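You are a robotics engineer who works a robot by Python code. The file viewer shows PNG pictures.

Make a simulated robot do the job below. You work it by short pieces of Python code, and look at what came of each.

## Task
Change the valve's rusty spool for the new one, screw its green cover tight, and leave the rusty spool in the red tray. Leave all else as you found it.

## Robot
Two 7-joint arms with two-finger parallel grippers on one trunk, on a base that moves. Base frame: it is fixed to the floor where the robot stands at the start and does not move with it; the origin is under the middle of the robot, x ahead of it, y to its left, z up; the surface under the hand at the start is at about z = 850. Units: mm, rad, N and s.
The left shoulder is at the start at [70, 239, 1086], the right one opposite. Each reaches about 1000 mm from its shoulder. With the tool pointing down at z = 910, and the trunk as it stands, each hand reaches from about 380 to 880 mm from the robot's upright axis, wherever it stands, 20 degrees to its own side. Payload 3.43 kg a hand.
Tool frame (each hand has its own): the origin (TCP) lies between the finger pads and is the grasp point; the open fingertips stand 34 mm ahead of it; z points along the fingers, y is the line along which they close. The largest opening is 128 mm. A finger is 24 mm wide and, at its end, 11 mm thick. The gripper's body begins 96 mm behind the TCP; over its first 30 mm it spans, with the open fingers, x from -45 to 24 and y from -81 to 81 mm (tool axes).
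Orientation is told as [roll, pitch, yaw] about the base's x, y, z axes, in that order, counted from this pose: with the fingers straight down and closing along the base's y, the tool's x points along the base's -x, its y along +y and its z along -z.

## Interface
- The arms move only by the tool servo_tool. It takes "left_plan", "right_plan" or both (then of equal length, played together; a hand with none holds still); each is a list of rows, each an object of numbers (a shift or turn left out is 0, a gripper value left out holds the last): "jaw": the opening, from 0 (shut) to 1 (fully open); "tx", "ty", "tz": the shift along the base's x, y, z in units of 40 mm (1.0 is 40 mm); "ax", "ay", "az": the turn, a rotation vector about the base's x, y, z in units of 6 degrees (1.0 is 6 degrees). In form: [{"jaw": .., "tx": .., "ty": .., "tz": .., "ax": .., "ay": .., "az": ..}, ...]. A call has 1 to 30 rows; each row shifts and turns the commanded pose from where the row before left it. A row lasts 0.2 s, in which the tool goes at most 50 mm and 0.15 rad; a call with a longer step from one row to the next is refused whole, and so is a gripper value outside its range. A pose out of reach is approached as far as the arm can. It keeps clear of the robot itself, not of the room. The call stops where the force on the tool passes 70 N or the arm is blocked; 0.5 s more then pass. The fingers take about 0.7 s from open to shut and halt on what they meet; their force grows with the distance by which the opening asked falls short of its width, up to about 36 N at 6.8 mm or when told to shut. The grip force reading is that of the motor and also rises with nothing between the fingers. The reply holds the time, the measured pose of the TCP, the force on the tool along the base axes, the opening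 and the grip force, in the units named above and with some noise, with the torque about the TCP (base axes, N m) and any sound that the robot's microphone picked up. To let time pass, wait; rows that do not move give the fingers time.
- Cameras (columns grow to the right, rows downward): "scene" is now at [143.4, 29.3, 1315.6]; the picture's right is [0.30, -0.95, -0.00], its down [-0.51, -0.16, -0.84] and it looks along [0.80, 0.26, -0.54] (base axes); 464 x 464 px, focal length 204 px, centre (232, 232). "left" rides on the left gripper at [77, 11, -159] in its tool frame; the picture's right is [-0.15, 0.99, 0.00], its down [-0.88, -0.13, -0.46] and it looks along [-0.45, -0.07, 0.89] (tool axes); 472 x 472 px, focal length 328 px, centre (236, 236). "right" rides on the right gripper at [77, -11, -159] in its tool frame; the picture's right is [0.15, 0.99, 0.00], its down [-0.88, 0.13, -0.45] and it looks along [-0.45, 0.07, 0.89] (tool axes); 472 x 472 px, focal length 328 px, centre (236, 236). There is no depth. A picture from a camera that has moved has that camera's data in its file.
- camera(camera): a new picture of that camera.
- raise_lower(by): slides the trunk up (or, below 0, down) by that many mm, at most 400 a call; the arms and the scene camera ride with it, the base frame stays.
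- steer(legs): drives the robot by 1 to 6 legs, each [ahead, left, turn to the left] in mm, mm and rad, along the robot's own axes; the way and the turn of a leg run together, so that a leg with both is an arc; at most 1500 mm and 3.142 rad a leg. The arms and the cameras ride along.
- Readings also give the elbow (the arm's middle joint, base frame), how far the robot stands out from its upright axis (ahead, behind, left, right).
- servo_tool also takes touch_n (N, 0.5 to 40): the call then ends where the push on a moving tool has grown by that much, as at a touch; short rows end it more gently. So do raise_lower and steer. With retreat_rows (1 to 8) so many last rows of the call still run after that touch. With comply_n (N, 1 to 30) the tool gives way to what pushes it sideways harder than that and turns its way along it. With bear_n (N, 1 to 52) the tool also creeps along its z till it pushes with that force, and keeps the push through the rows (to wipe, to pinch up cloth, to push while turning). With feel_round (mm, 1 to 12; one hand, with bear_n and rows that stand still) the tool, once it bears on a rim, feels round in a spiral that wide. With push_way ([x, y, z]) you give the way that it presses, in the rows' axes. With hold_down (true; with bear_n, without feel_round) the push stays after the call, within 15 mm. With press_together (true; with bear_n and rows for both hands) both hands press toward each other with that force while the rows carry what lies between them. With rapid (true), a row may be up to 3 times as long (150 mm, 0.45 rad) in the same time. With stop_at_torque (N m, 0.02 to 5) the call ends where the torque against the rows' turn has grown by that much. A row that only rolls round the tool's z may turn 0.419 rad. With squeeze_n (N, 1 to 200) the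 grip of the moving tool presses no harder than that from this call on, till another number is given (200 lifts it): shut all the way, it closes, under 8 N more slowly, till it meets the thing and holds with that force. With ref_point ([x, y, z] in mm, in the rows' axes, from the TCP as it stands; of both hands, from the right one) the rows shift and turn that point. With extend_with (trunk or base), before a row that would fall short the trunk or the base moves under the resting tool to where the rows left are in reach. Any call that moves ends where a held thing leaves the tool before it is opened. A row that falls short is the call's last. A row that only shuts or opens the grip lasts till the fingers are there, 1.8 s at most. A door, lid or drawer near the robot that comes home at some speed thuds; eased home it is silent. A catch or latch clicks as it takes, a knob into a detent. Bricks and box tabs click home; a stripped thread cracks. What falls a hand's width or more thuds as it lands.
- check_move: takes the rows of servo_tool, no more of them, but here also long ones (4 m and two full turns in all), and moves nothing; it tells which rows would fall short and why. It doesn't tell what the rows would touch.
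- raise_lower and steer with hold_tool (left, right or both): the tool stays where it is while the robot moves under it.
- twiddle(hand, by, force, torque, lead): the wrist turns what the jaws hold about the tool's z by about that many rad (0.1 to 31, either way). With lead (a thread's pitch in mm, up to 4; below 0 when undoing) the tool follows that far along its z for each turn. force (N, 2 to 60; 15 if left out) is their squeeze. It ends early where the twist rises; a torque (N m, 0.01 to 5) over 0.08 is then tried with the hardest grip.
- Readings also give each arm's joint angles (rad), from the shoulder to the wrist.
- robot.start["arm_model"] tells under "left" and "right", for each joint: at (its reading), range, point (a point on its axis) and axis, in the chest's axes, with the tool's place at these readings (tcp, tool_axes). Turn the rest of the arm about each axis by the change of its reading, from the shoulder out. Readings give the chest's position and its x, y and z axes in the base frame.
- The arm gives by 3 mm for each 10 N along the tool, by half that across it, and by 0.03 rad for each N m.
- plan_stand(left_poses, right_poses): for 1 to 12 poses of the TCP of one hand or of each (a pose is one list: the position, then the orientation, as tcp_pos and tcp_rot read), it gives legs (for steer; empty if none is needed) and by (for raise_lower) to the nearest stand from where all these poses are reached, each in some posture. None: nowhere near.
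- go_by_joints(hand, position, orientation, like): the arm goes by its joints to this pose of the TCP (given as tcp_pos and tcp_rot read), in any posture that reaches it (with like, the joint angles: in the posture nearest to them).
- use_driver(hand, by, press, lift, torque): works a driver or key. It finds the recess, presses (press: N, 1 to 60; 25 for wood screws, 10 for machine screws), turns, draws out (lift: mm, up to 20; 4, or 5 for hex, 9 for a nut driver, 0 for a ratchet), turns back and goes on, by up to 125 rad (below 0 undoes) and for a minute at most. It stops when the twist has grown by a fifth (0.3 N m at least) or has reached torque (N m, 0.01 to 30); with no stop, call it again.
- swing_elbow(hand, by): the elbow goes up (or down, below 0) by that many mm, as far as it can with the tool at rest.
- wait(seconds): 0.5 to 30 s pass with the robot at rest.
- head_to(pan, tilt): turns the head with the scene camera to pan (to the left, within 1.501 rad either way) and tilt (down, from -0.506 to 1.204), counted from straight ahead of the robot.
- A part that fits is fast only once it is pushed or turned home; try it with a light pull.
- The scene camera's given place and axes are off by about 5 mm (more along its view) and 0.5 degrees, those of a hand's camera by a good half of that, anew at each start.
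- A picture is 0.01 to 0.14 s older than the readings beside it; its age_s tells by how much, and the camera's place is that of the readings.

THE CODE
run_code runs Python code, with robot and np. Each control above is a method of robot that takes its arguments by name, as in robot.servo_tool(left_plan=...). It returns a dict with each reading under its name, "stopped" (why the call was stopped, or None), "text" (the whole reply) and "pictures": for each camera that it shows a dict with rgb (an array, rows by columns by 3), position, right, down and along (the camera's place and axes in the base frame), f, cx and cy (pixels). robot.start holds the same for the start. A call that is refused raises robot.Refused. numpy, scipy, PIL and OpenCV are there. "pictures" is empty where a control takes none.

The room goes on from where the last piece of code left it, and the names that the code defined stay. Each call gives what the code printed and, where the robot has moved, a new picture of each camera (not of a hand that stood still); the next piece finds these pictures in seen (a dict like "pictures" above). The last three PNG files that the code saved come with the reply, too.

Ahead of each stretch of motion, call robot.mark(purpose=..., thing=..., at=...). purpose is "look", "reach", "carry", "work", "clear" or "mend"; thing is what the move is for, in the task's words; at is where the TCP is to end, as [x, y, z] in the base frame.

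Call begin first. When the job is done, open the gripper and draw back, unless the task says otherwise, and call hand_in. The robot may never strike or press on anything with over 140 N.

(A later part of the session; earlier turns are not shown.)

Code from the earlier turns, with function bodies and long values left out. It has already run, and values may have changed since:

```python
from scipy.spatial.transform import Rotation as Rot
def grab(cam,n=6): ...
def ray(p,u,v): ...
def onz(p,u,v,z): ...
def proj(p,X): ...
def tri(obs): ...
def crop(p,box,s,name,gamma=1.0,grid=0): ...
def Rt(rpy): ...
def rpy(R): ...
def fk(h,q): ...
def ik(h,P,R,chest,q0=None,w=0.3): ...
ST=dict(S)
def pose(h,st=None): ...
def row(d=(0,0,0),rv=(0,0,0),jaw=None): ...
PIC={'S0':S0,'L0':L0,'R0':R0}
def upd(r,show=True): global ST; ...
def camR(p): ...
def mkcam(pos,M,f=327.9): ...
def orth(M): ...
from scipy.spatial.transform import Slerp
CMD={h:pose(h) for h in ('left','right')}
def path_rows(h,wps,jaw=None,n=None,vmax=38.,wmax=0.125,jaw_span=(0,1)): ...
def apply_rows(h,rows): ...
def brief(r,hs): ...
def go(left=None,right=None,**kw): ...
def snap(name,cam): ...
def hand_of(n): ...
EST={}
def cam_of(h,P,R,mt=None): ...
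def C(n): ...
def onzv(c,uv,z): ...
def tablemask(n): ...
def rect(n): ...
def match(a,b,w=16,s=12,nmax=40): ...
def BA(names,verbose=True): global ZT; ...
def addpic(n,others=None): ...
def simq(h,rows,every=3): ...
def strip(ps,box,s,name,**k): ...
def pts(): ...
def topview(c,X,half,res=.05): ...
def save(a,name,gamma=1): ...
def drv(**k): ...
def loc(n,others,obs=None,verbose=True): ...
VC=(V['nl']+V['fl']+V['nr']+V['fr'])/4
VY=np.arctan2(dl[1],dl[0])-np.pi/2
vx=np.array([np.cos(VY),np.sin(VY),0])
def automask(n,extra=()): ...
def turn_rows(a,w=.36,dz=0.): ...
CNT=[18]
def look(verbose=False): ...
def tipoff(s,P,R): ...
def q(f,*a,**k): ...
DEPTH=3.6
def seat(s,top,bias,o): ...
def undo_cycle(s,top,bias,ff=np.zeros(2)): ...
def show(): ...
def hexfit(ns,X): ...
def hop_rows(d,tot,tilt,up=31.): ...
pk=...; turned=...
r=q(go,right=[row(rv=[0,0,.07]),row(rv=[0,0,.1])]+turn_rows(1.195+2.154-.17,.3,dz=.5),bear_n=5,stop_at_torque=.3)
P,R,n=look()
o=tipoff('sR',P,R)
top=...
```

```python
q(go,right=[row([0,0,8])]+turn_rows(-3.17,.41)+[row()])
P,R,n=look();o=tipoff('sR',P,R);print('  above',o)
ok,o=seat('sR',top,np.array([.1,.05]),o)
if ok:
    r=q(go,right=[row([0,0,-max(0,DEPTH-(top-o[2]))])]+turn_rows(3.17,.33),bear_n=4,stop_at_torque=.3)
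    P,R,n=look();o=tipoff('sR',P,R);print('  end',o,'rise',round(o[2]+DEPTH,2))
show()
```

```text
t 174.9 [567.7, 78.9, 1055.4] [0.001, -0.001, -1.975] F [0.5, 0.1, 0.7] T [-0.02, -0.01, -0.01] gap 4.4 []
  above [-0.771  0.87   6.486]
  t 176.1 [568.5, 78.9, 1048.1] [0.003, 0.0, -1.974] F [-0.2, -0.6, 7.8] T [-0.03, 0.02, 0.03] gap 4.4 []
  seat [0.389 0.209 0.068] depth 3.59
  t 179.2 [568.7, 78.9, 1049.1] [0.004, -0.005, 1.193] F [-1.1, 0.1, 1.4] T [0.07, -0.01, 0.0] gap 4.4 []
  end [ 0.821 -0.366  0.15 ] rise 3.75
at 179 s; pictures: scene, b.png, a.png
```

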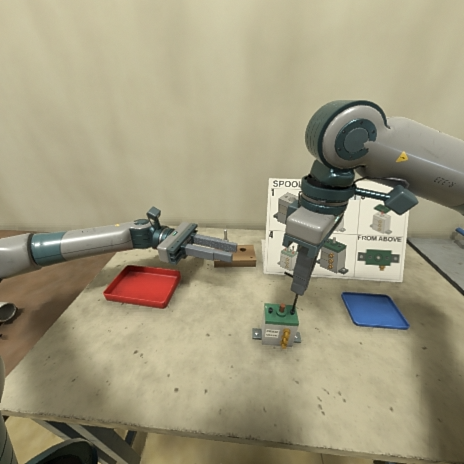

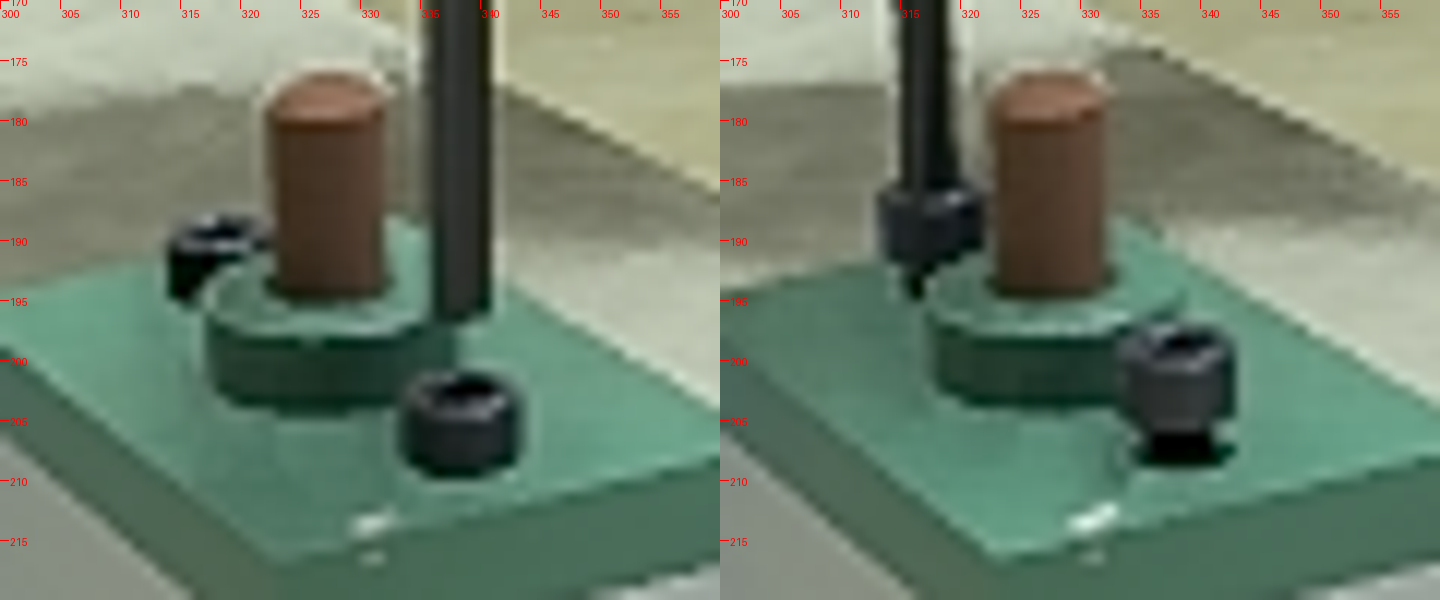

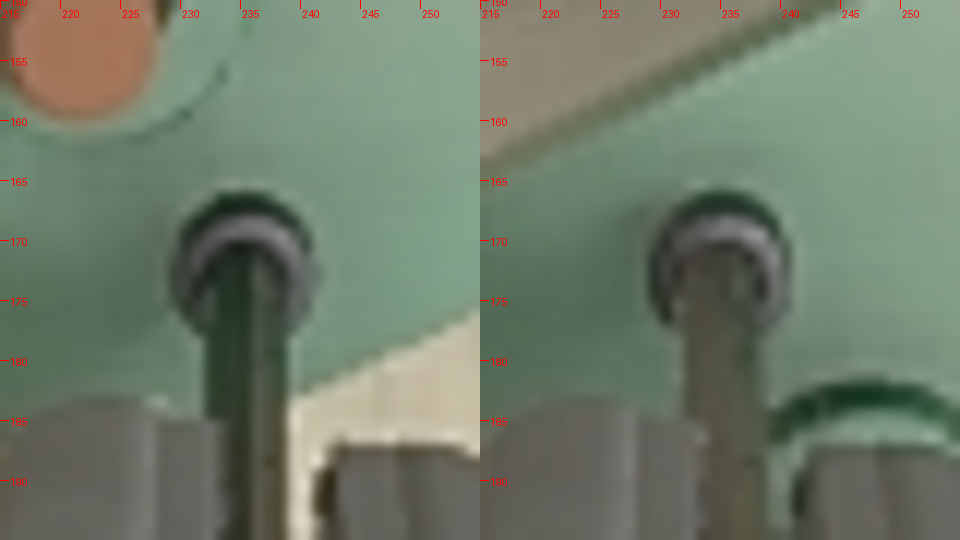

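```python
PHASE={'sL':1.196-.015,'sR':1.193-.015}
CMD['right']=EST['R%d'%CNT[0]]
P,R=CMD['right']
Rp=Rot.from_rotvec(np.radians(28)*vx).as_matrix()@Rt([0,0,1.42]); Pp=np.array([612,-115,1065.])
print('valve in parked right cam',proj(cam_of('right',Pp,Rp),[VC,VC+[0,0,100]]))
rr=[row([0,0,5]),row([0,0,10])]; sv=CMD['right']; CMD['right']=(P+[0,0,15],R)
rr+=path_rows('right',[(P+[3,-12,35],R),(Pp,Rp)]); CMD['right']=sv
CMD['left']=(EST['L14'][0].copy(),CMD['left'][1])
RV=Rt([0,0,VY]); sl=Slerp([0,1],Rot.from_matrix([CMD['left'][1],RV]))
ll=[row()]*4+path_rows('left',[([615,200,1030],sl(.62).as_matrix()),([VC[0],VC[1],1015],RV)],jaw=88,wmax=.135)
rr+=[row()]*(len(ll)-len(rr))
ck=robot.check_move(left_plan=ll,right_plan=rr)['text'];print(len(ll),ck)
if ck.startswith('every'):
    robot.mark(purpose='reach',thing='green cover',at=[VC[0],VC[1],965.5])
    r=go(left=ll,right=rr)
    LA=snap('LA','left');RA=snap('RA','right');automask('LA');loc('LA',['R11','R1','R5','L0','R14'])
    crop(LA,(150,110,320,240),7,'a.png',grid=10)
```

```text
valve in parked right cam [[258.562 247.71 ]
 [271.939 320.801]]
21 right hand would fall short: row 9, 10 (row 9: joint 6, 7 at its end (1 is at the shoulder); short by 13.0 mm and 0.035 rad; another posture of the arm reaches the last pose; with extend_with the robot looks for a place from which the rows are in reach)
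at 179 s; pictures: scene
```

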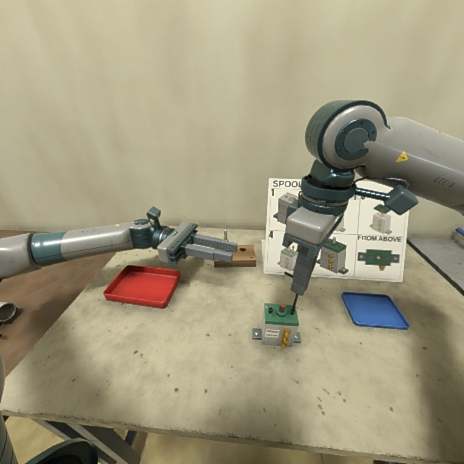

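```python
for yw,tl,Pp in [(.9,30,[612,-115,1065]),(.9,35,[612,-115,1075]),(.7,32,[620,-115,1075]),(1.0,35,[640,-105,1075]),(.5,30,[612,-115,1075])]:
    Rp=Rot.from_rotvec(np.radians(tl)*vx).as_matrix()@Rt([0,0,yw]); Pp=np.array(Pp,float)
    print(yw,tl,proj(cam_of('right',Pp,Rp),[VC,VC+[0,0,100]]).ravel(),ik('right',Pp,Rp,np.array(ST['chest position']),np.array(ST['right_joint angles']))[0])
```

```text
0.9 30 [304.017 219.391 347.346 282.715] [ 1.502  0.923 -0.945  2.007 -1.029  1.673 -2.807]
0.9 35 [289.27  200.471 331.96  261.169] [ 1.47   0.941 -0.904  1.986 -0.982  1.638 -2.834]
0.7 32 [314.005 191.51  368.045 244.979] [ 1.53   0.928 -0.973  1.966 -1.     1.652 -2.641]
1.0 35 [301.124 190.994 342.058 254.512] [ 1.456  0.873 -0.889  1.904 -1.028  1.675 -2.951]
0.5 30 [326.574 184.157 389.619 229.623] [ 1.581  0.94  -1.027  1.994 -0.995  1.642 -2.427]
at 179 s; pictures: none, as the robot has not moved
```

```python
P,R=CMD['right']
Rp=Rot.from_rotvec(np.radians(32)*vx).as_matrix()@Rt([0,0,.65]); Pp=np.array([618,-115,1075.])
rr=[row([0,0,5]),row([0,0,10])]; sv=CMD['right']; CMD['right']=(P+[0,0,15],R)
rr+=path_rows('right',[(P+[3,-12,35],R),(Pp,Rp)]); CMD['right']=sv
rr+=[row()]*(len(ll)-len(rr))
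ck=robot.check_move(left_plan=ll,right_plan=rr)['text'];print(len(ll),ck)
if ck.startswith('every'):
    robot.mark(purpose='reach',thing='green cover',at=[VC[0],VC[1],965.5])
    r=go(left=ll,right=rr)
    LA=snap('LA','left');RA=snap('RA','right');automask('LA');loc('LA',['R11','R1','R5','L0','R14'])
    crop(LA,(150,110,320,240),7,'a.png',grid=10)
```

```text
21 every row is in reach
t 184.8 stopped: None
left pos [562.4, 101.3, 1015.0] rot [0.0, -0.001, 0.221] | cmd [ 563.019  101.038 1015.   ] [ 0.    -0.     0.226]
   F [0.0, 0.0, 0.5] T [0.01, 0.0, 0.01] gap 87.7 grip 0.1 q [2.096, 0.332, -1.674, 2.091, -1.103, 1.4, -1.227]
right pos [617.4, -113.8, 1072.6] rot [0.511, -0.223, 0.595] | cmd [ 618. -115. 1075.] [ 0.518 -0.22   0.592]
   F [0.5, 0.5, -0.6] T [-0.02, -0.03, 0.0] gap 4.4 grip 35.8 q [1.639, 0.963, -1.112, 1.993, -0.965, 1.576, -2.62]
   >> left joints allow a turn about the tool's z of: [1.92, -5.236]
   >> right joints allow a turn about the tool's z of: [6.283, -0.524]
LA {'R11': 40, 'R1': 40, 'R5': 40, 'L0': 40, 'R14': 40} dx [ 0.93   0.189 -0.364  0.484 -0.051  0.416] rms 0.24 -> [ 563.33   101.489 1014.636] [ 0.002 -0.002  0.222]
at 185 s; pictures: scene, right, left, a.png
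```

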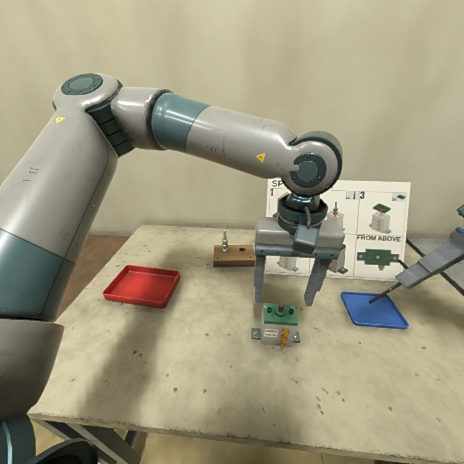

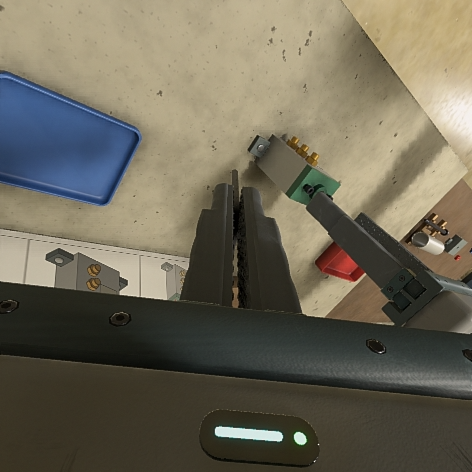

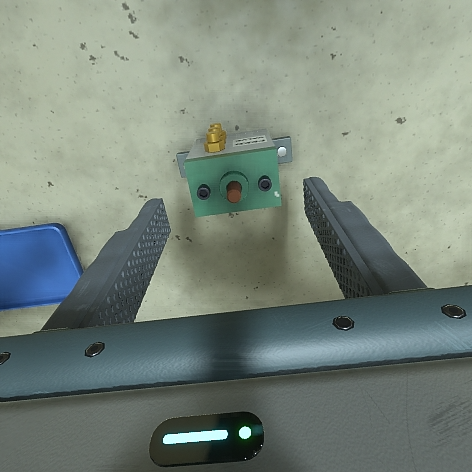

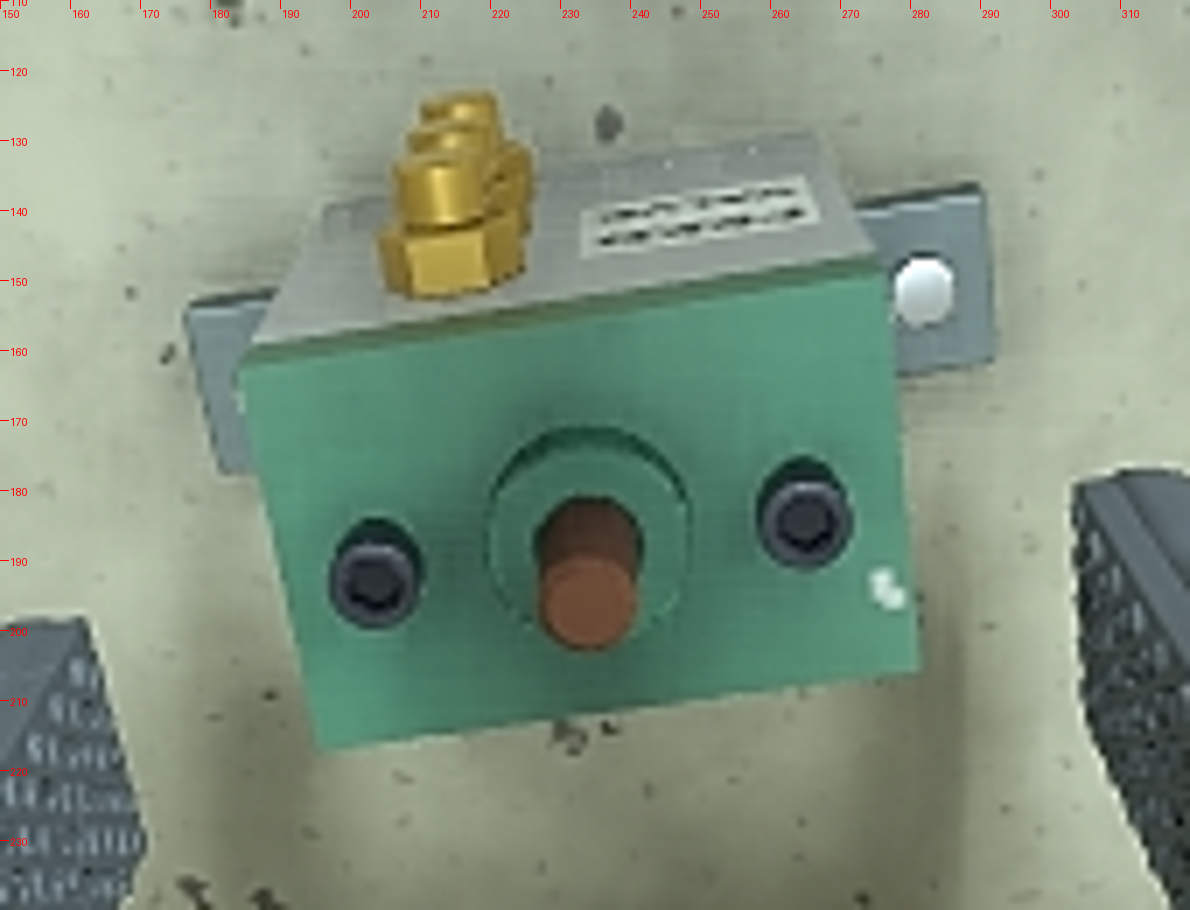

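```python
c=C('LA'); Kc=onzv(c,np.array([[183.7,162.3],[276.2,148.7],[281.3,205.7],[195.3,217]]),939.6); print(Kc,Kc.mean(0))
def rectpose(Kc):
    # corners: near right, near left, far left, far right
    a=Kc[1]-Kc[0]+Kc[2]-Kc[3]; b=Kc[3]-Kc[0]+Kc[2]-Kc[1]
    z=(a[1]-1j*a[0])*68+(b[0]+1j*b[1])*44
    return Kc.mean(0),float(np.angle(z)),np.linalg.norm(a)/2,np.linalg.norm(b)/2
cc,cy,_,_=rp=rectpose(Kc); print(rp,'stem',onzv(c,np.array([[233.9,196]]),964.3))
def moveto(h,n,Pg,Rg,**k):
    """rows that take the tool from its pose as seen in picture n to the goal"""
    P,R=EST[n]; return path_rows(h,[(CMD[h][0]+np.array(Pg)-P,Rg@R.T@CMD[h][1])],**k)
r=go(left=moveto('left','LA',[cc[0],cc[1],965.7],Rt([0,0,cy]),jaw=77,n=5))
LB=snap('LB','left');RB=snap('RB','right');SB=snap('SB','scene');automask('LB');loc('LB',['LA','R11','R1','L0'])
crop(RB,(265,155,365,235),9,'a.png',grid=10); crop(LB,(150,140,320,260),7,'b.png',grid=10)
```

```text
[[548.658  63.169 939.6  ]
 [533.658 129.065 939.6  ]
 [576.746 138.857 939.6  ]
 [591.553  72.541 939.6  ]] [562.653 100.908 939.6  ]
(array([562.653, 100.908, 939.6  ]), 0.22101798429649566, np.float64(67.76545454165311), np.float64(44.046417748564394)) stem [[562.639 101.073 964.3  ]]
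Traceback (most recent call last):
  File "code52", line 12, in <module>
    r=go(left=moveto('left','LA',[cc[0],cc[1],965.7],Rt([0,0,cy]),jaw=77,n=5))
              ~~~~~~^^^^^^^^^^^^^^^^^^^^^^^^^^^^^^^^^^^^^^^^^^^^^^^^^^^^^^^^^
TypeError: moveto() got multiple values for argument 'n'
at 185 s; pictures: none, as the robot has not moved
```

```python
def moveto(h,pic,Pg,Rg,**k):
    P,R=EST[pic]; return path_rows(h,[(CMD[h][0]+np.array(Pg)-P,Rg@R.T@CMD[h][1])],**k)
r=go(left=moveto('left','LA',[cc[0],cc[1],965.7],Rt([0,0,cy]),jaw=77,n=5))
LB=snap('LB','left');RB=snap('RB','right');SB=snap('SB','scene');automask('LB');loc('LB',['LA','R11','R1','L0'])
crop(RB,(265,155,365,235),9,'a.png',grid=10); crop(LB,(150,140,320,260),7,'b.png',grid=10)
```

```text
t 186.2 stopped: None
left pos [563.9, 101.2, 967.9] rot [0.0, 0.002, 0.222] | cmd [562.343 100.457 966.064] [-0.002  0.002  0.225]
   F [0.4, -0.6, 0.5] T [0.0, 0.04, 0.0] gap 76.4 grip 0.1 q [2.033, 0.323, -1.735, 2.142, -1.203, 1.332, -1.178]
   >> left joints allow a turn about the tool's z of: [1.92, -5.061]
LB {'LA': 40, 'R11': 40, 'R1': 26, 'L0': 40} dx [-1.028  0.037 -1.359 -0.61  -0.22   0.322] rms 0.26 -> [562.872 101.237 966.541] [-0.002  0.002  0.223]
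at 186 s; pictures: scene, left, a.png, b.png
```

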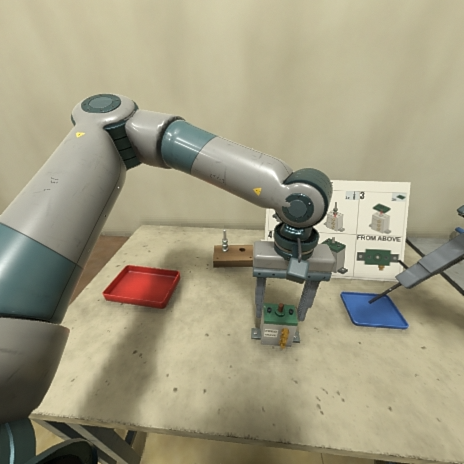

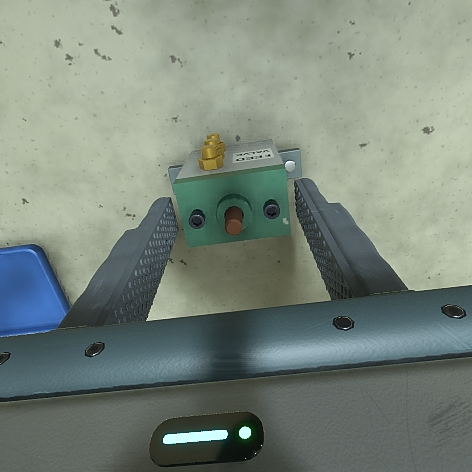

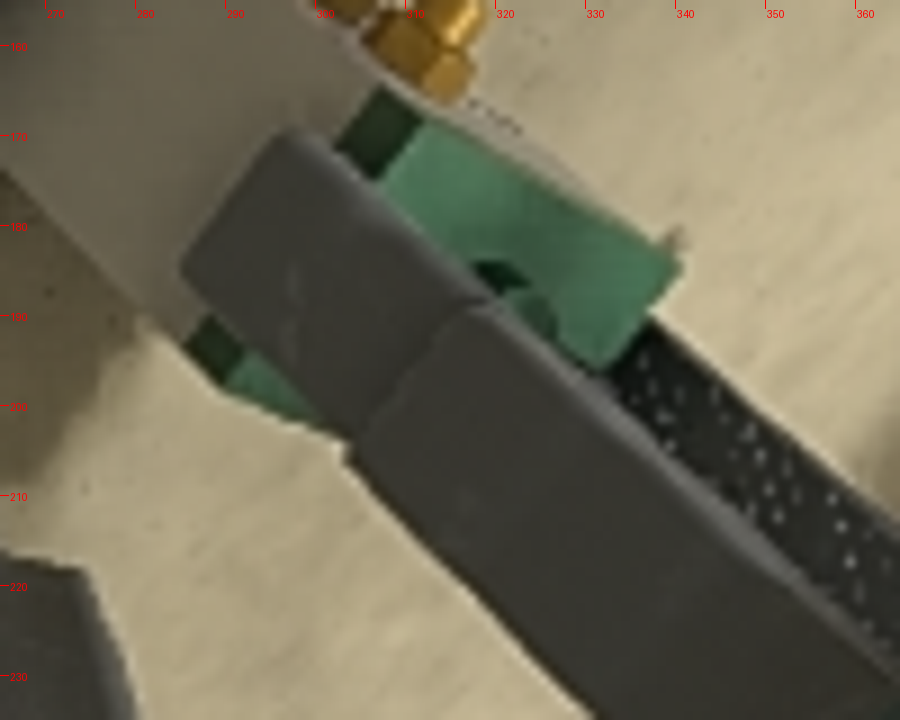

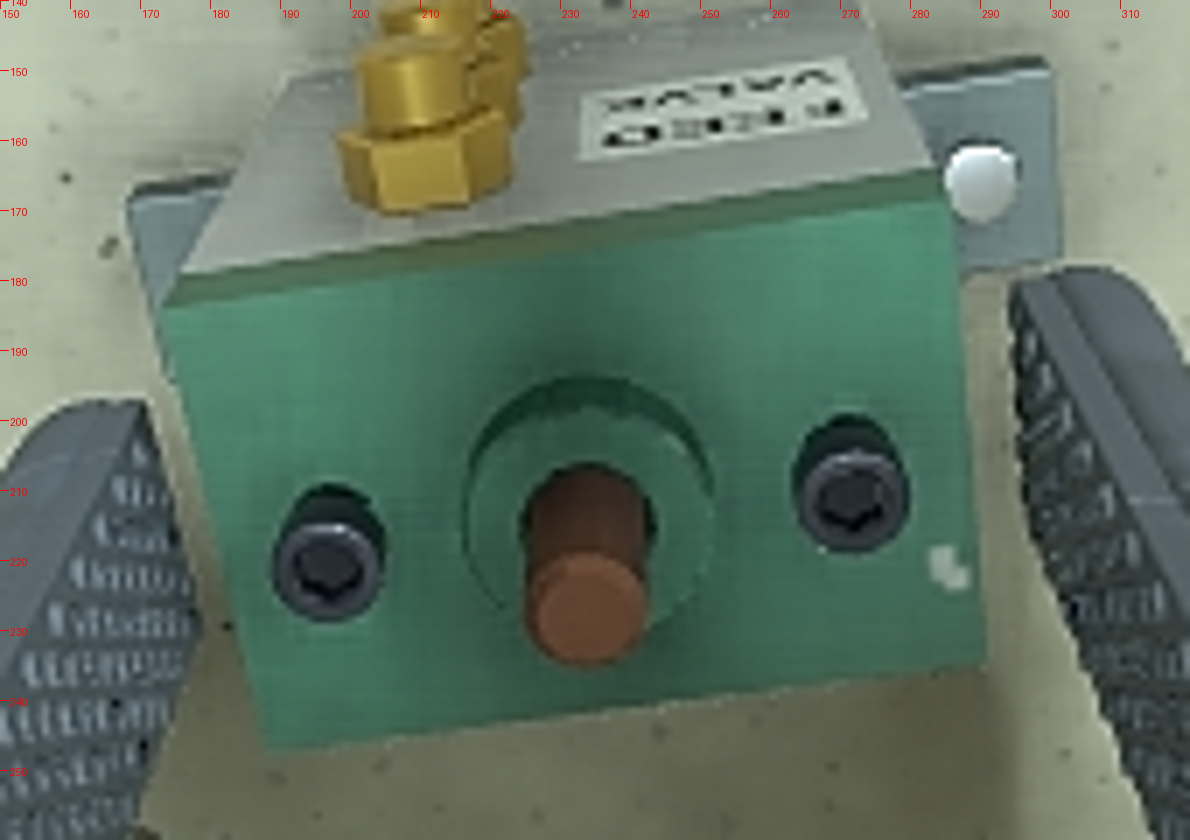

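```python
r=go(left=[row([0,-.2,-.8]),row(jaw=0),row()],squeeze_n=20)
LC=snap('LC','left');automask('LC');loc('LC',['LA','LB','R11','L0'])
robot.mark(purpose='carry',thing='green cover',at=[590,245,885])
r=go(left=[row([0,0,z]) for z in (1.5,2,2,2.5,4,5,5,5,5,5,5,4)],touch_n=8)
LD=snap('LD','left');RD=snap('RD','right');SD=snap('SD','scene');automask('LD');loc('LD',['LA','LB','R11','L0'])
crop(SD,(235,260,335,360),8,'a.png',grid=10); strip([LC,LD],(160,130,305,260),5,'b.png',grid=10)
```

```text
t 187.2 stopped: None
left pos [563.3, 101.1, 965.1] rot [0.001, 0.002, 0.222] | cmd [562.343 100.257 965.264] [-0.002  0.002  0.225]
   F [0.0, 1.2, 2.7] T [-0.07, -0.06, 0.02] gap 67.6 grip 18.0 q [2.032, 0.321, -1.735, 2.142, -1.204, 1.332, -1.176]
   >> left_mean force: [0.8, 0.74, 2.03]
   >> right_mean force: [-0.18, 0.54, -0.19]
   >> left joints allow a turn about the tool's z of: [1.92, -5.061]
LC {'LA': 40, 'LB': 40, 'R11': 40, 'L0': 40} dx [-0.661 -0.286  0.477 -0.66   0.011  0.447] rms 0.22 -> [562.639 100.814 965.577] [-0.001  0.003  0.223]
t 190.1 stopped: None
left pos [562.7, 100.5, 1011.9] rot [0.001, 0.002, 0.222] | cmd [ 562.343  100.257 1011.264] [-0.002  0.002  0.225]
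   F [-0.2, 0.0, -0.7] T [0.01, -0.02, -0.02] gap 67.6 grip 18.5 q [2.082, 0.332, -1.669, 2.096, -1.112, 1.401, -1.218]
   >> left joints allow a turn about the tool's z of: [1.92, -5.236]
LD {'LA': 40, 'LB': 40, 'R11': 40, 'L0': 40} dx [-0.202  0.117 -0.777 -0.416  0.113  0.268] rms 0.19 -> [ 562.498  100.617 1011.123] [-0.     0.003  0.223]
at 190 s; pictures: scene, left, a.png, b.png
```

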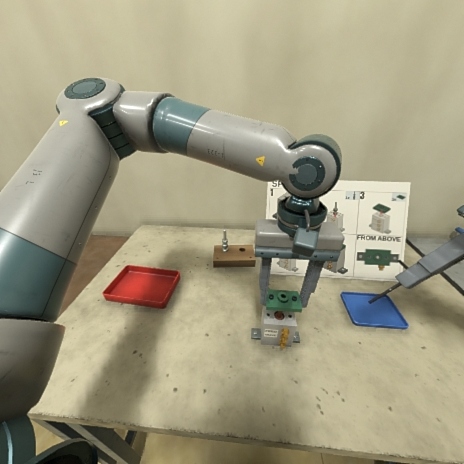

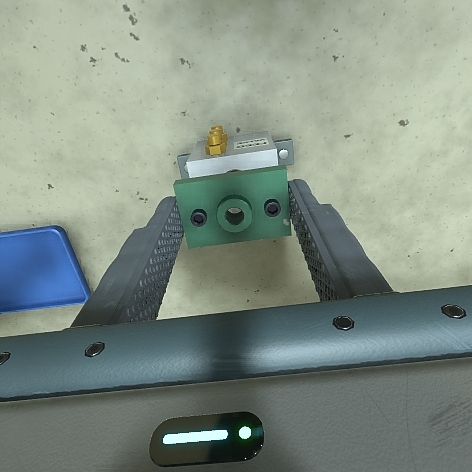

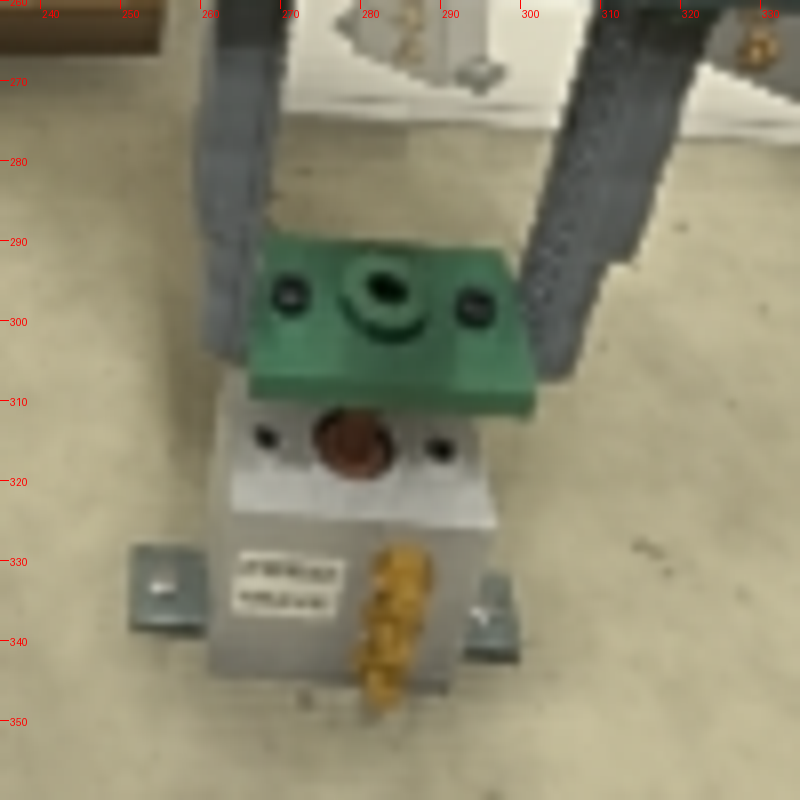

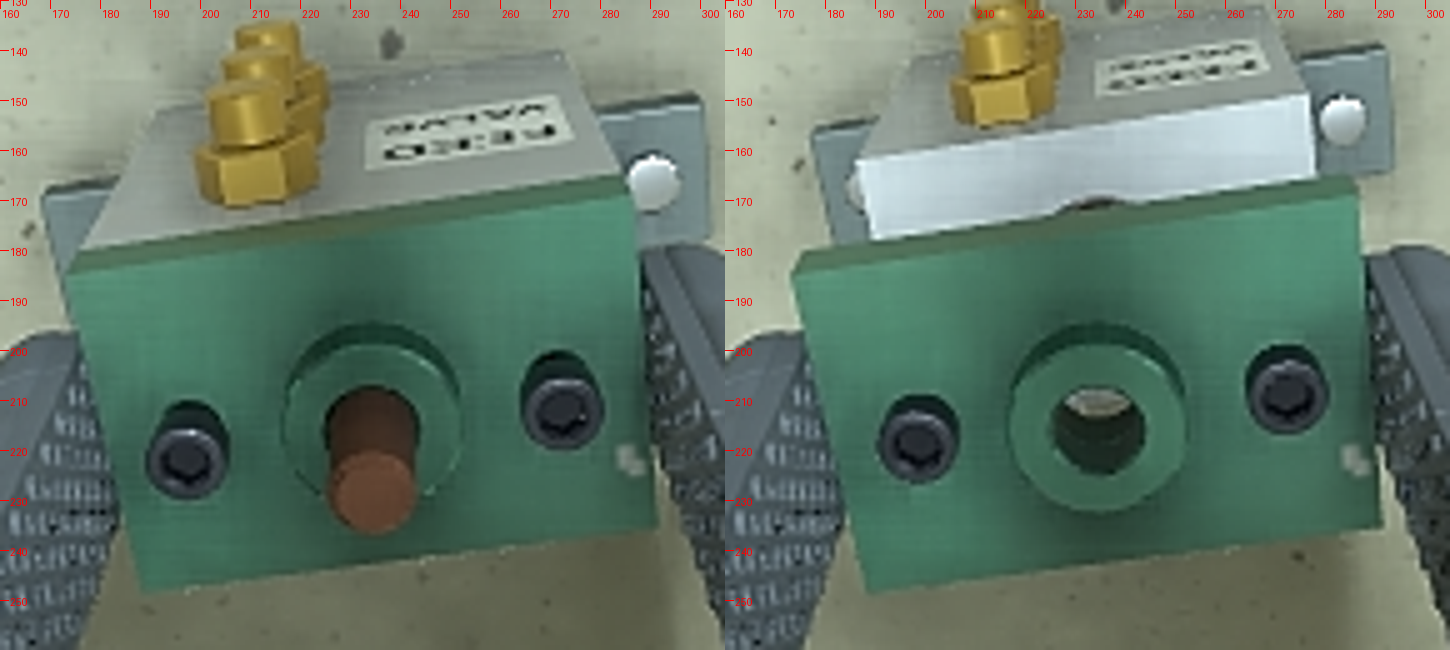

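```python
CMD['left']=(EST['LD'][0].copy(),CMD['left'][1])
CP=np.array([585.,240.])
rows=path_rows('left',[([570,150,1016],None),([582,222,975],None),([CP[0],CP[1],893],None)],vmax=30)+[row([0,0,z]) for z in (-2,-2,-1.5,-1.2,-1.)]
r=go(left=rows)
LE=snap('LE','left');automask('LE',extra=[[[CP[0]+a,CP[1]+b,855] for a in(-32,32) for b in(-42,42)]]);loc('LE',['LA','R1','R11','L0'])
strip([LC,LE],(160,130,305,260),5,'b.png',grid=10)
```

```text
t 193.4 stopped: None
left pos [584.9, 240.5, 885.1] rot [0.001, 0.002, 0.222] | cmd [585.  240.  885.3] [-0.002  0.002  0.225]
   F [-0.1, -0.3, -0.5] T [0.0, 0.0, 0.01] gap 67.6 grip 18.3 q [1.888, 0.674, -1.85, 2.292, -1.435, 1.349, -1.349]
   >> left joints allow a turn about the tool's z of: [1.571, -4.363]
LE {'LA': 19, 'R1': 10, 'R11': 34, 'L0': 37} dx [ 0.116 -0.053  0.511 -0.599 -0.29   0.241] rms 0.41 -> [585.016 240.447 885.611] [-0.001  0.001  0.223]
at 193 s; pictures: scene, left, b.png
```

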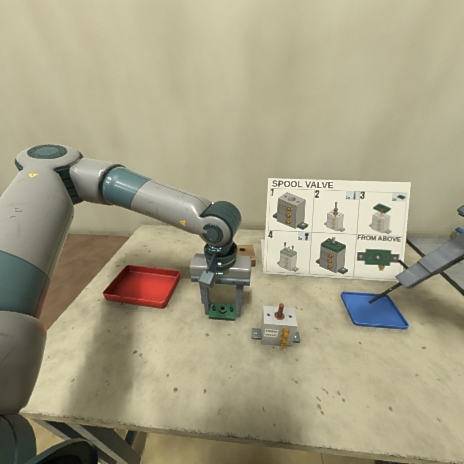

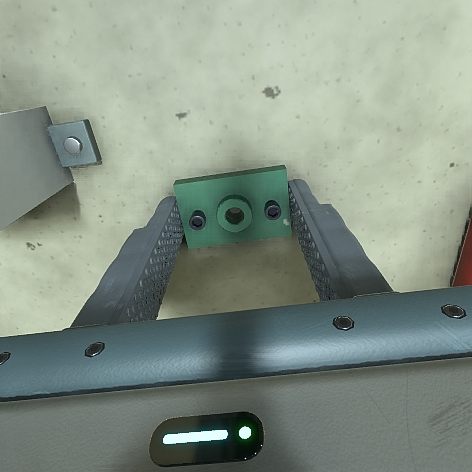

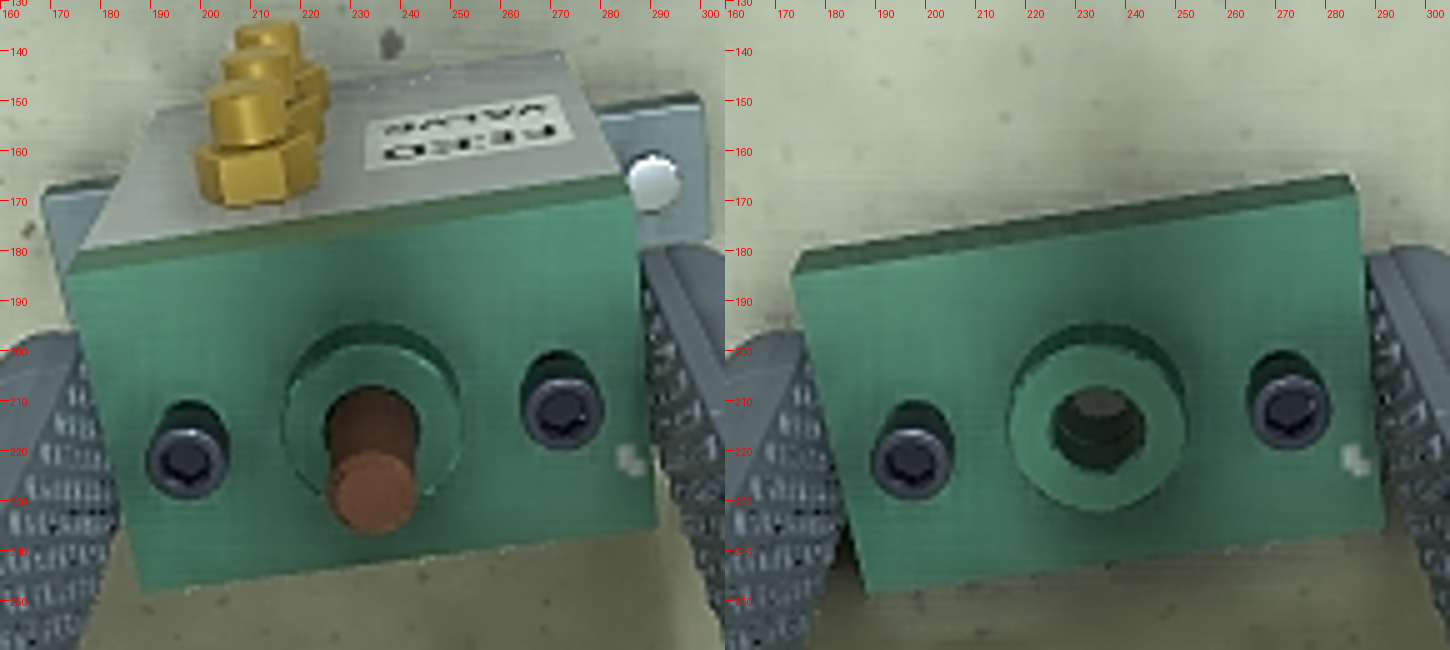

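```python
robot.mark(purpose='clear',thing='green cover',at=[585,240,912])
r=q(go,left=[row([0,0,-.3],jaw=80),row(),row([0,0,10]),row([0,0,17])])
robot.mark(purpose='reach',thing='rusty spool',at=[562.6,101,969])
BORE=np.array([562.65,100.95])
rows=path_rows('left',[([578,200,995],None),([564,110,1014],None),([BORE[0],BORE[1],1000],None),([BORE[0],BORE[1],969],None)],jaw=30,jaw_span=(.05,.6),vmax=32)
r=go(left=rows)
LF=snap('LF','left');RF=snap('RF','right');automask('LF');loc('LF',['LA','LB','R11','L0'])
crop(LF,(160,140,305,280),7,'b.png',grid=10)
```

```text
t 195.0 [585.7, 240.1, 912.3] [0.001, 0.004, 0.222] F [-0.4, 0.5, -0.1] T [-0.02, 0.01, 0.0] gap 80.1 []
t 197.5 stopped: None
left pos [563.9, 99.1, 970.1] rot [-0.002, -0.003, 0.224] | cmd [562.65 100.95 969.  ] [-0.002  0.002  0.225]
   F [0.2, 0.3, -0.5] T [0.0, -0.02, -0.01] gap 30.1 grip 0.0 q [2.037, 0.321, -1.73, 2.14, -1.199, 1.339, -1.176]
   >> left joints allow a turn about the tool's z of: [1.92, -5.061]
LF {'LA': 40, 'LB': 40, 'R11': 40, 'L0': 40} dx [-0.739  1.549  0.037  0.128  0.126  0.411] rms 0.22 -> [563.161 100.649 970.137] [-0.001 -0.003  0.225]
at 198 s; pictures: scene, left, b.png
```

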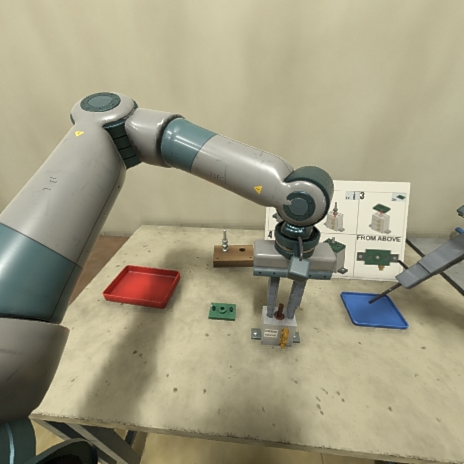

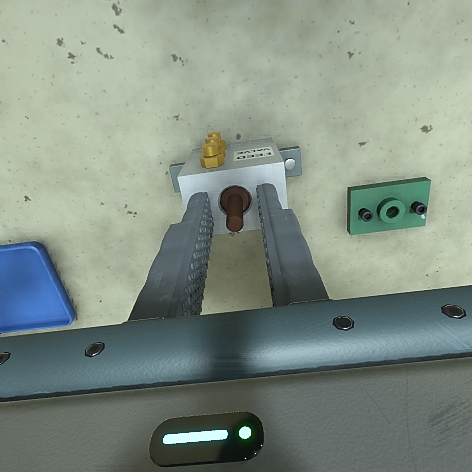

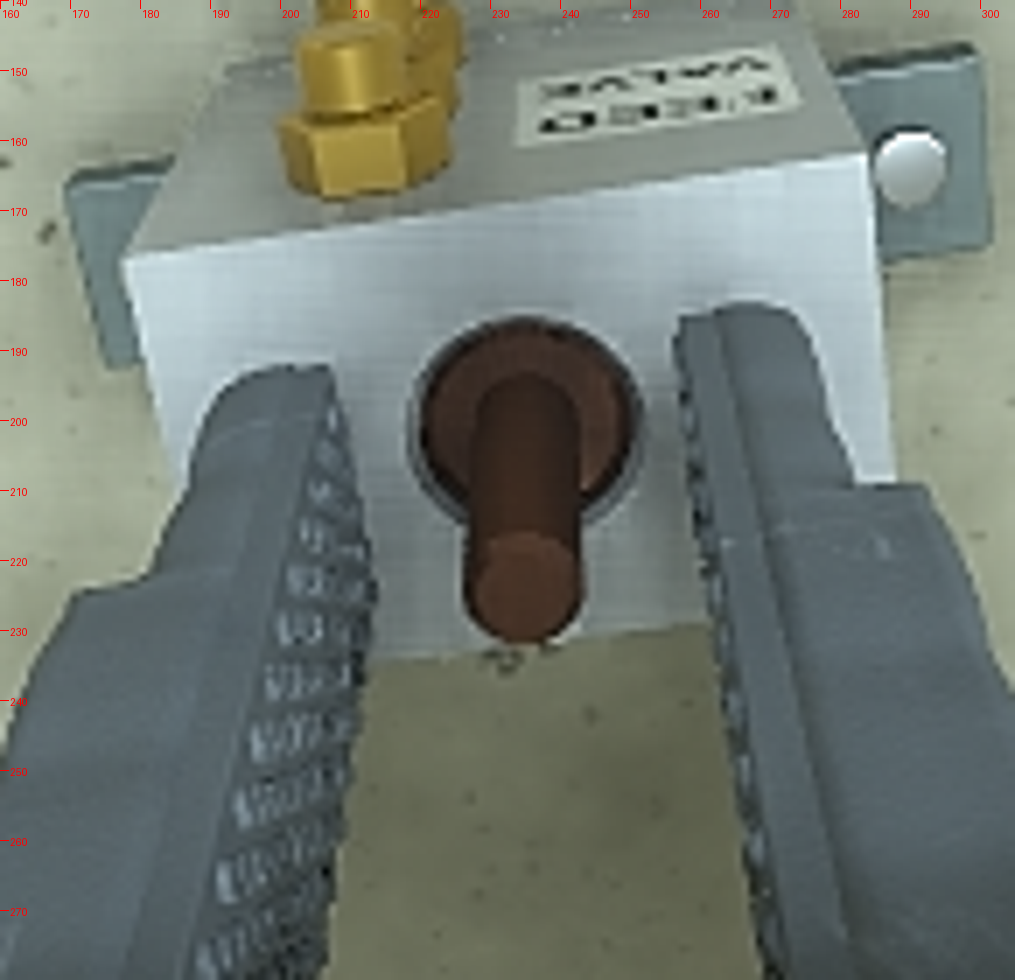

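```python
c=C('LF'); print('bore',onzv(c,np.array([[235,200.8]]),929.5),'stem',onzv(c,np.array([[234.6,224]]),964.3),'corners',onzv(c,np.array([[177.5,176.8],[283.7,161.8]]),929.5))
r=q(go,left=[row([-.4,.3,0],jaw=20),row(jaw=0),row()],squeeze_n=200)
LG=snap('LG','left');automask('LG');loc('LG',['LA','LB','R11','L0'])
robot.mark(purpose='work',thing='rusty spool',at=[562.6,101,1060])
r=go(left=[row([0,0,z]) for z in (2,3,4)+(5,)*16],touch_n=25)
LH=snap('LH','left');RH_=snap('RH','right');SH=snap('SH','scene');automask('LH');loc('LH',['LA','LB','R11','L0'])
crop(SH,(235,240,335,360),8,'a.png',grid=10); crop(RH_,(280,150,420,280),7,'b.png',grid=10); crop(LH,(180,130,300,230),8,'c.png',grid=10)
```

```text
bore [[562.264 100.889 929.5  ]] stem [[562.821 100.924 964.3  ]] corners [[549.057  63.129 929.5  ]
 [533.995 129.028 929.5  ]]
  t 198.7 [563.8, 100.6, 969.7] [-0.001, 0.0, 0.224] F [0.5, -0.2, -0.7] T [-0.04, 0.04, 0.01] gap 8.6 []
LG {'LA': 40, 'LB': 40, 'R11': 40, 'L0': 40} dx [-0.613  0.484 -0.426  0.223  0.131  0.421] rms 0.25 -> [563.187 101.084 969.274] [-0.     0.     0.225]
t 203.0 stopped: None
left pos [562.8, 101.1, 1057.8] rot [0.001, -0.002, 0.224] | cmd [ 562.25  101.25 1058.  ] [-0.002  0.002  0.225]
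   F [-0.2, -0.7, -0.8] T [0.01, -0.02, -0.02] gap 8.6 grip 36.2 q [2.147, 0.339, -1.621, 2.035, -1.025, 1.466, -1.264]
   >> left joints allow a turn about the tool's z of: [1.92, -5.236]
LH {'LA': 40, 'LB': 40, 'R11': 40, 'L0': 40} dx [ 0.089  0.07   0.065 -0.129  0.149  0.371] rms 0.16 -> [ 562.889  101.17  1057.865] [ 0.001 -0.001  0.225]
at 203 s; pictures: scene, left, a.png, b.png, c.png
```

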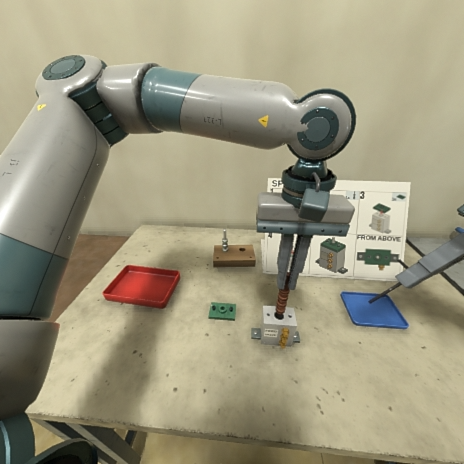

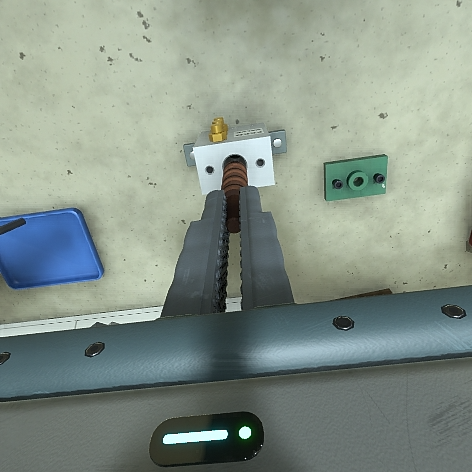

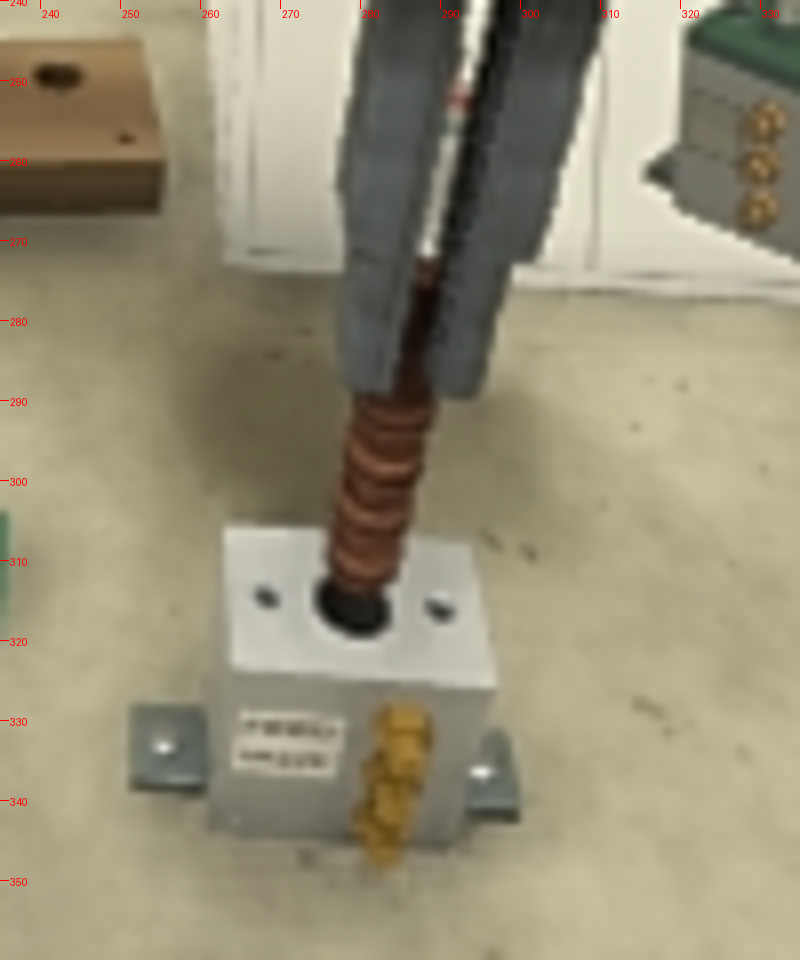

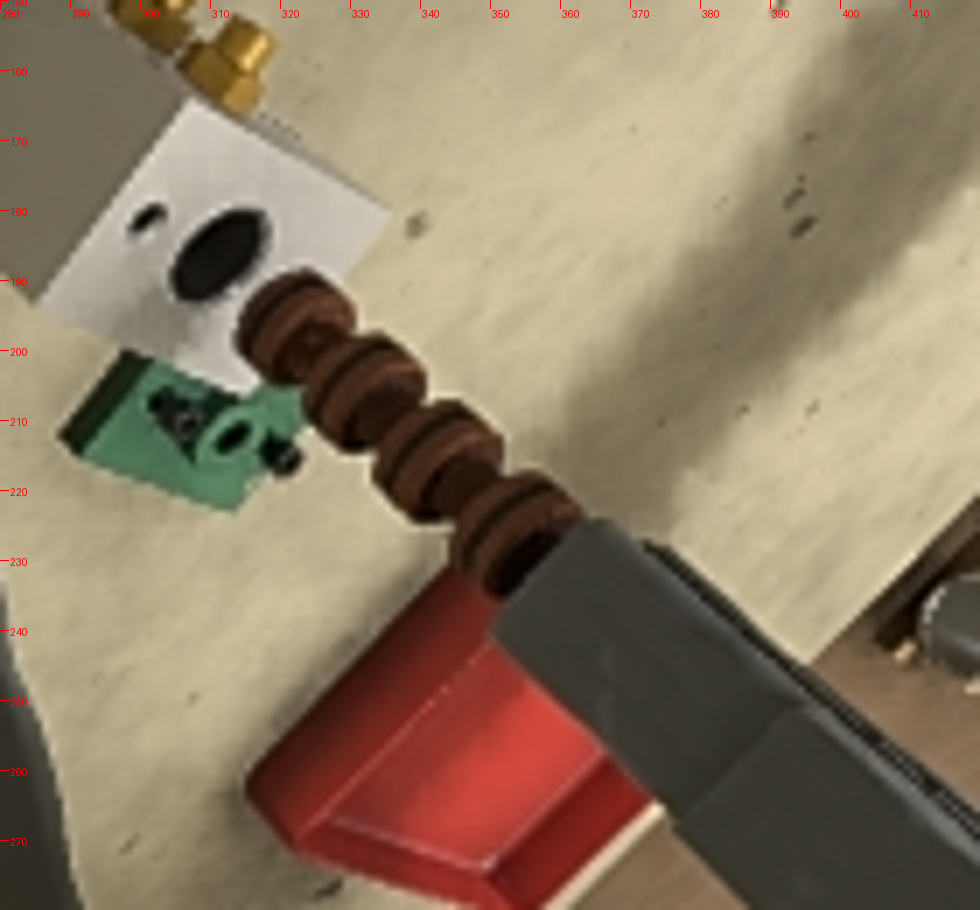

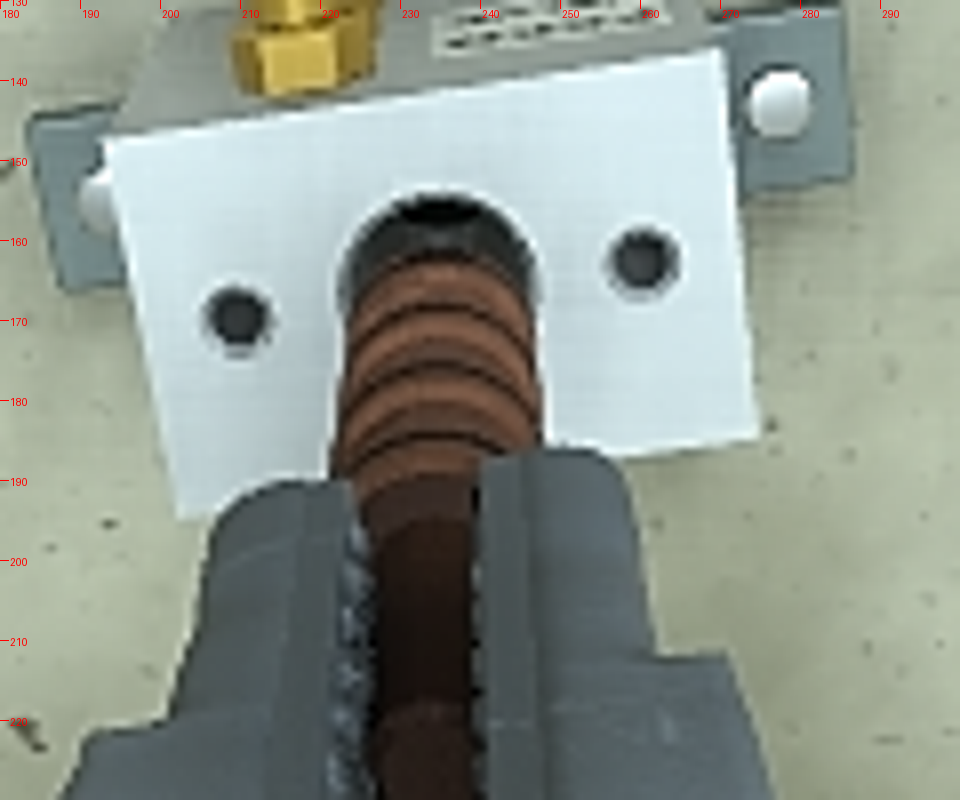

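```python
c=C('LH'); HOLES=onzv(c,np.array([[260.2,162.8],[209.7,170.1]]),929.5); print('holes',HOLES,HOLES.mean(0)); print(rectpose(onzv(c,np.array([[192.7,147.6],[270,135.8],[275,184.3],[202.5,194.8]]),929.5)))
PIC['RH']['mask']=None; automask('RH'); PIC['RH']['mask'][:,335:]=False; PIC['RH']['mask'][180:,270:]=False; loc('RH',['R0','R1','LA','LH'])
c=C('RH'); print(proj(c,[[562.65,100.95,z] for z in (929.5,945,948,951,955)]))
T0=onzv(C('L0'),np.array([[272,110.5],[438,61],[440,168],[295,207]]),873); print(T0,T0.mean(0))
print(tri([(C('L0'),295,207),(C('L1'),208,100.5)]),tri([(C('L0'),440,168),(C('L1'),370,48)]))
TC=T0.mean(0); ty=(T0[1]-T0[0]+T0[2]-T0[3]); ty/=np.linalg.norm(ty); tx=np.array([ty[1],-ty[0],0]); TY=np.arctan2(tx[1],tx[0]); print(TY)
Rl=Rot.from_rotvec(-np.radians(55)*tx).as_matrix()@Rt([0,0,TY]); print(Rl[:,2])
bot=TC-58*ty; bot[2]=852+7.4; Pl=bot-110*Rl[:,2]; print(Pl)
CMD['left']=(EST['LH'][0].copy(),CMD['left'][1]); sl=Slerp([0,1],Rot.from_matrix([CMD['left'][1],Rl]))
rows=path_rows('left',[([570,200,1060],sl(.15).as_matrix()),(Pl+[0,-25,50],sl(.95).as_matrix()),(Pl+[0,0,7],Rl)],vmax=36)
print(len(rows),robot.check_move(left_plan=rows)['text']); simq('left',rows)
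```

```text
holes [[557.628 123.347 929.5  ]
 [567.936  78.682 929.5  ]] [562.782 101.015 929.5  ]
(array([562.782, 101.066, 929.5  ]), 0.23106465826176165, np.float64(67.95336560750701), np.float64(43.97893225852143))
RH {'R0': 40, 'R1': 40, 'LA': 40, 'LH': 40} dx [-0.998 -0.63   0.404 -0.034  0.784  0.453] rms 0.22 -> [ 616.302 -114.83  1073.104] [ 0.512 -0.221  0.596]
[[311.629 186.844]
 [318.982 193.659]
 [320.446 195.016]
 [321.923 196.386]
 [323.915 198.232]]
[[544.83  388.094 873.   ]
 [520.135 569.101 873.   ]
 [640.512 587.289 873.   ]
 [667.353 406.99  873.   ]] [593.207 487.869 873.   ]
(array([662.398, 406.135, 883.761]), [array([ 0.41, -0.33]), array([-0.44,  0.42])]) (array([636.49 , 580.849, 884.172]), [array([ 0.04, -0.02]), array([-0.04,  0.03])])
0.141680668894694
[ 0.116 -0.811 -0.574]
[588.674 519.654 922.493]
15 every row is in reach
0 [ 563.903  114.895 1058.63 ] [ 2.13   0.388 -1.623  2.056 -1.036  1.458 -1.289] 0.0 [ 554.8    457.718 1308.747]
3 [ 570.68   209.869 1059.883] [ 2.095  0.713 -1.589  2.193 -1.069  1.433 -1.445] 0.0 [ 506.655  581.516 1265.495]
6 [ 578.657  317.387 1046.258] [ 1.992  1.13  -1.546  2.234 -1.061  1.364 -1.803] 0.0 [ 401.269  699.362 1180.448]
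9 [ 585.876  421.294 1013.848] [ 1.857  1.451 -1.573  2.107 -0.934  1.29  -2.31 ] 0.0 [ 288.199  747.382 1116.   ]
12 [588.674 499.835 967.217] [ 1.736  1.593 -1.687  1.896 -0.7    1.253 -2.816] 0.0 [ 231.175  754.987 1092.228]
14 [588.674 519.654 929.493] [ 1.679  1.603 -1.754  1.83  -0.647  1.23  -2.981] 0.0 [ 226.827  755.185 1088.249]
at 203 s; pictures: scene
```

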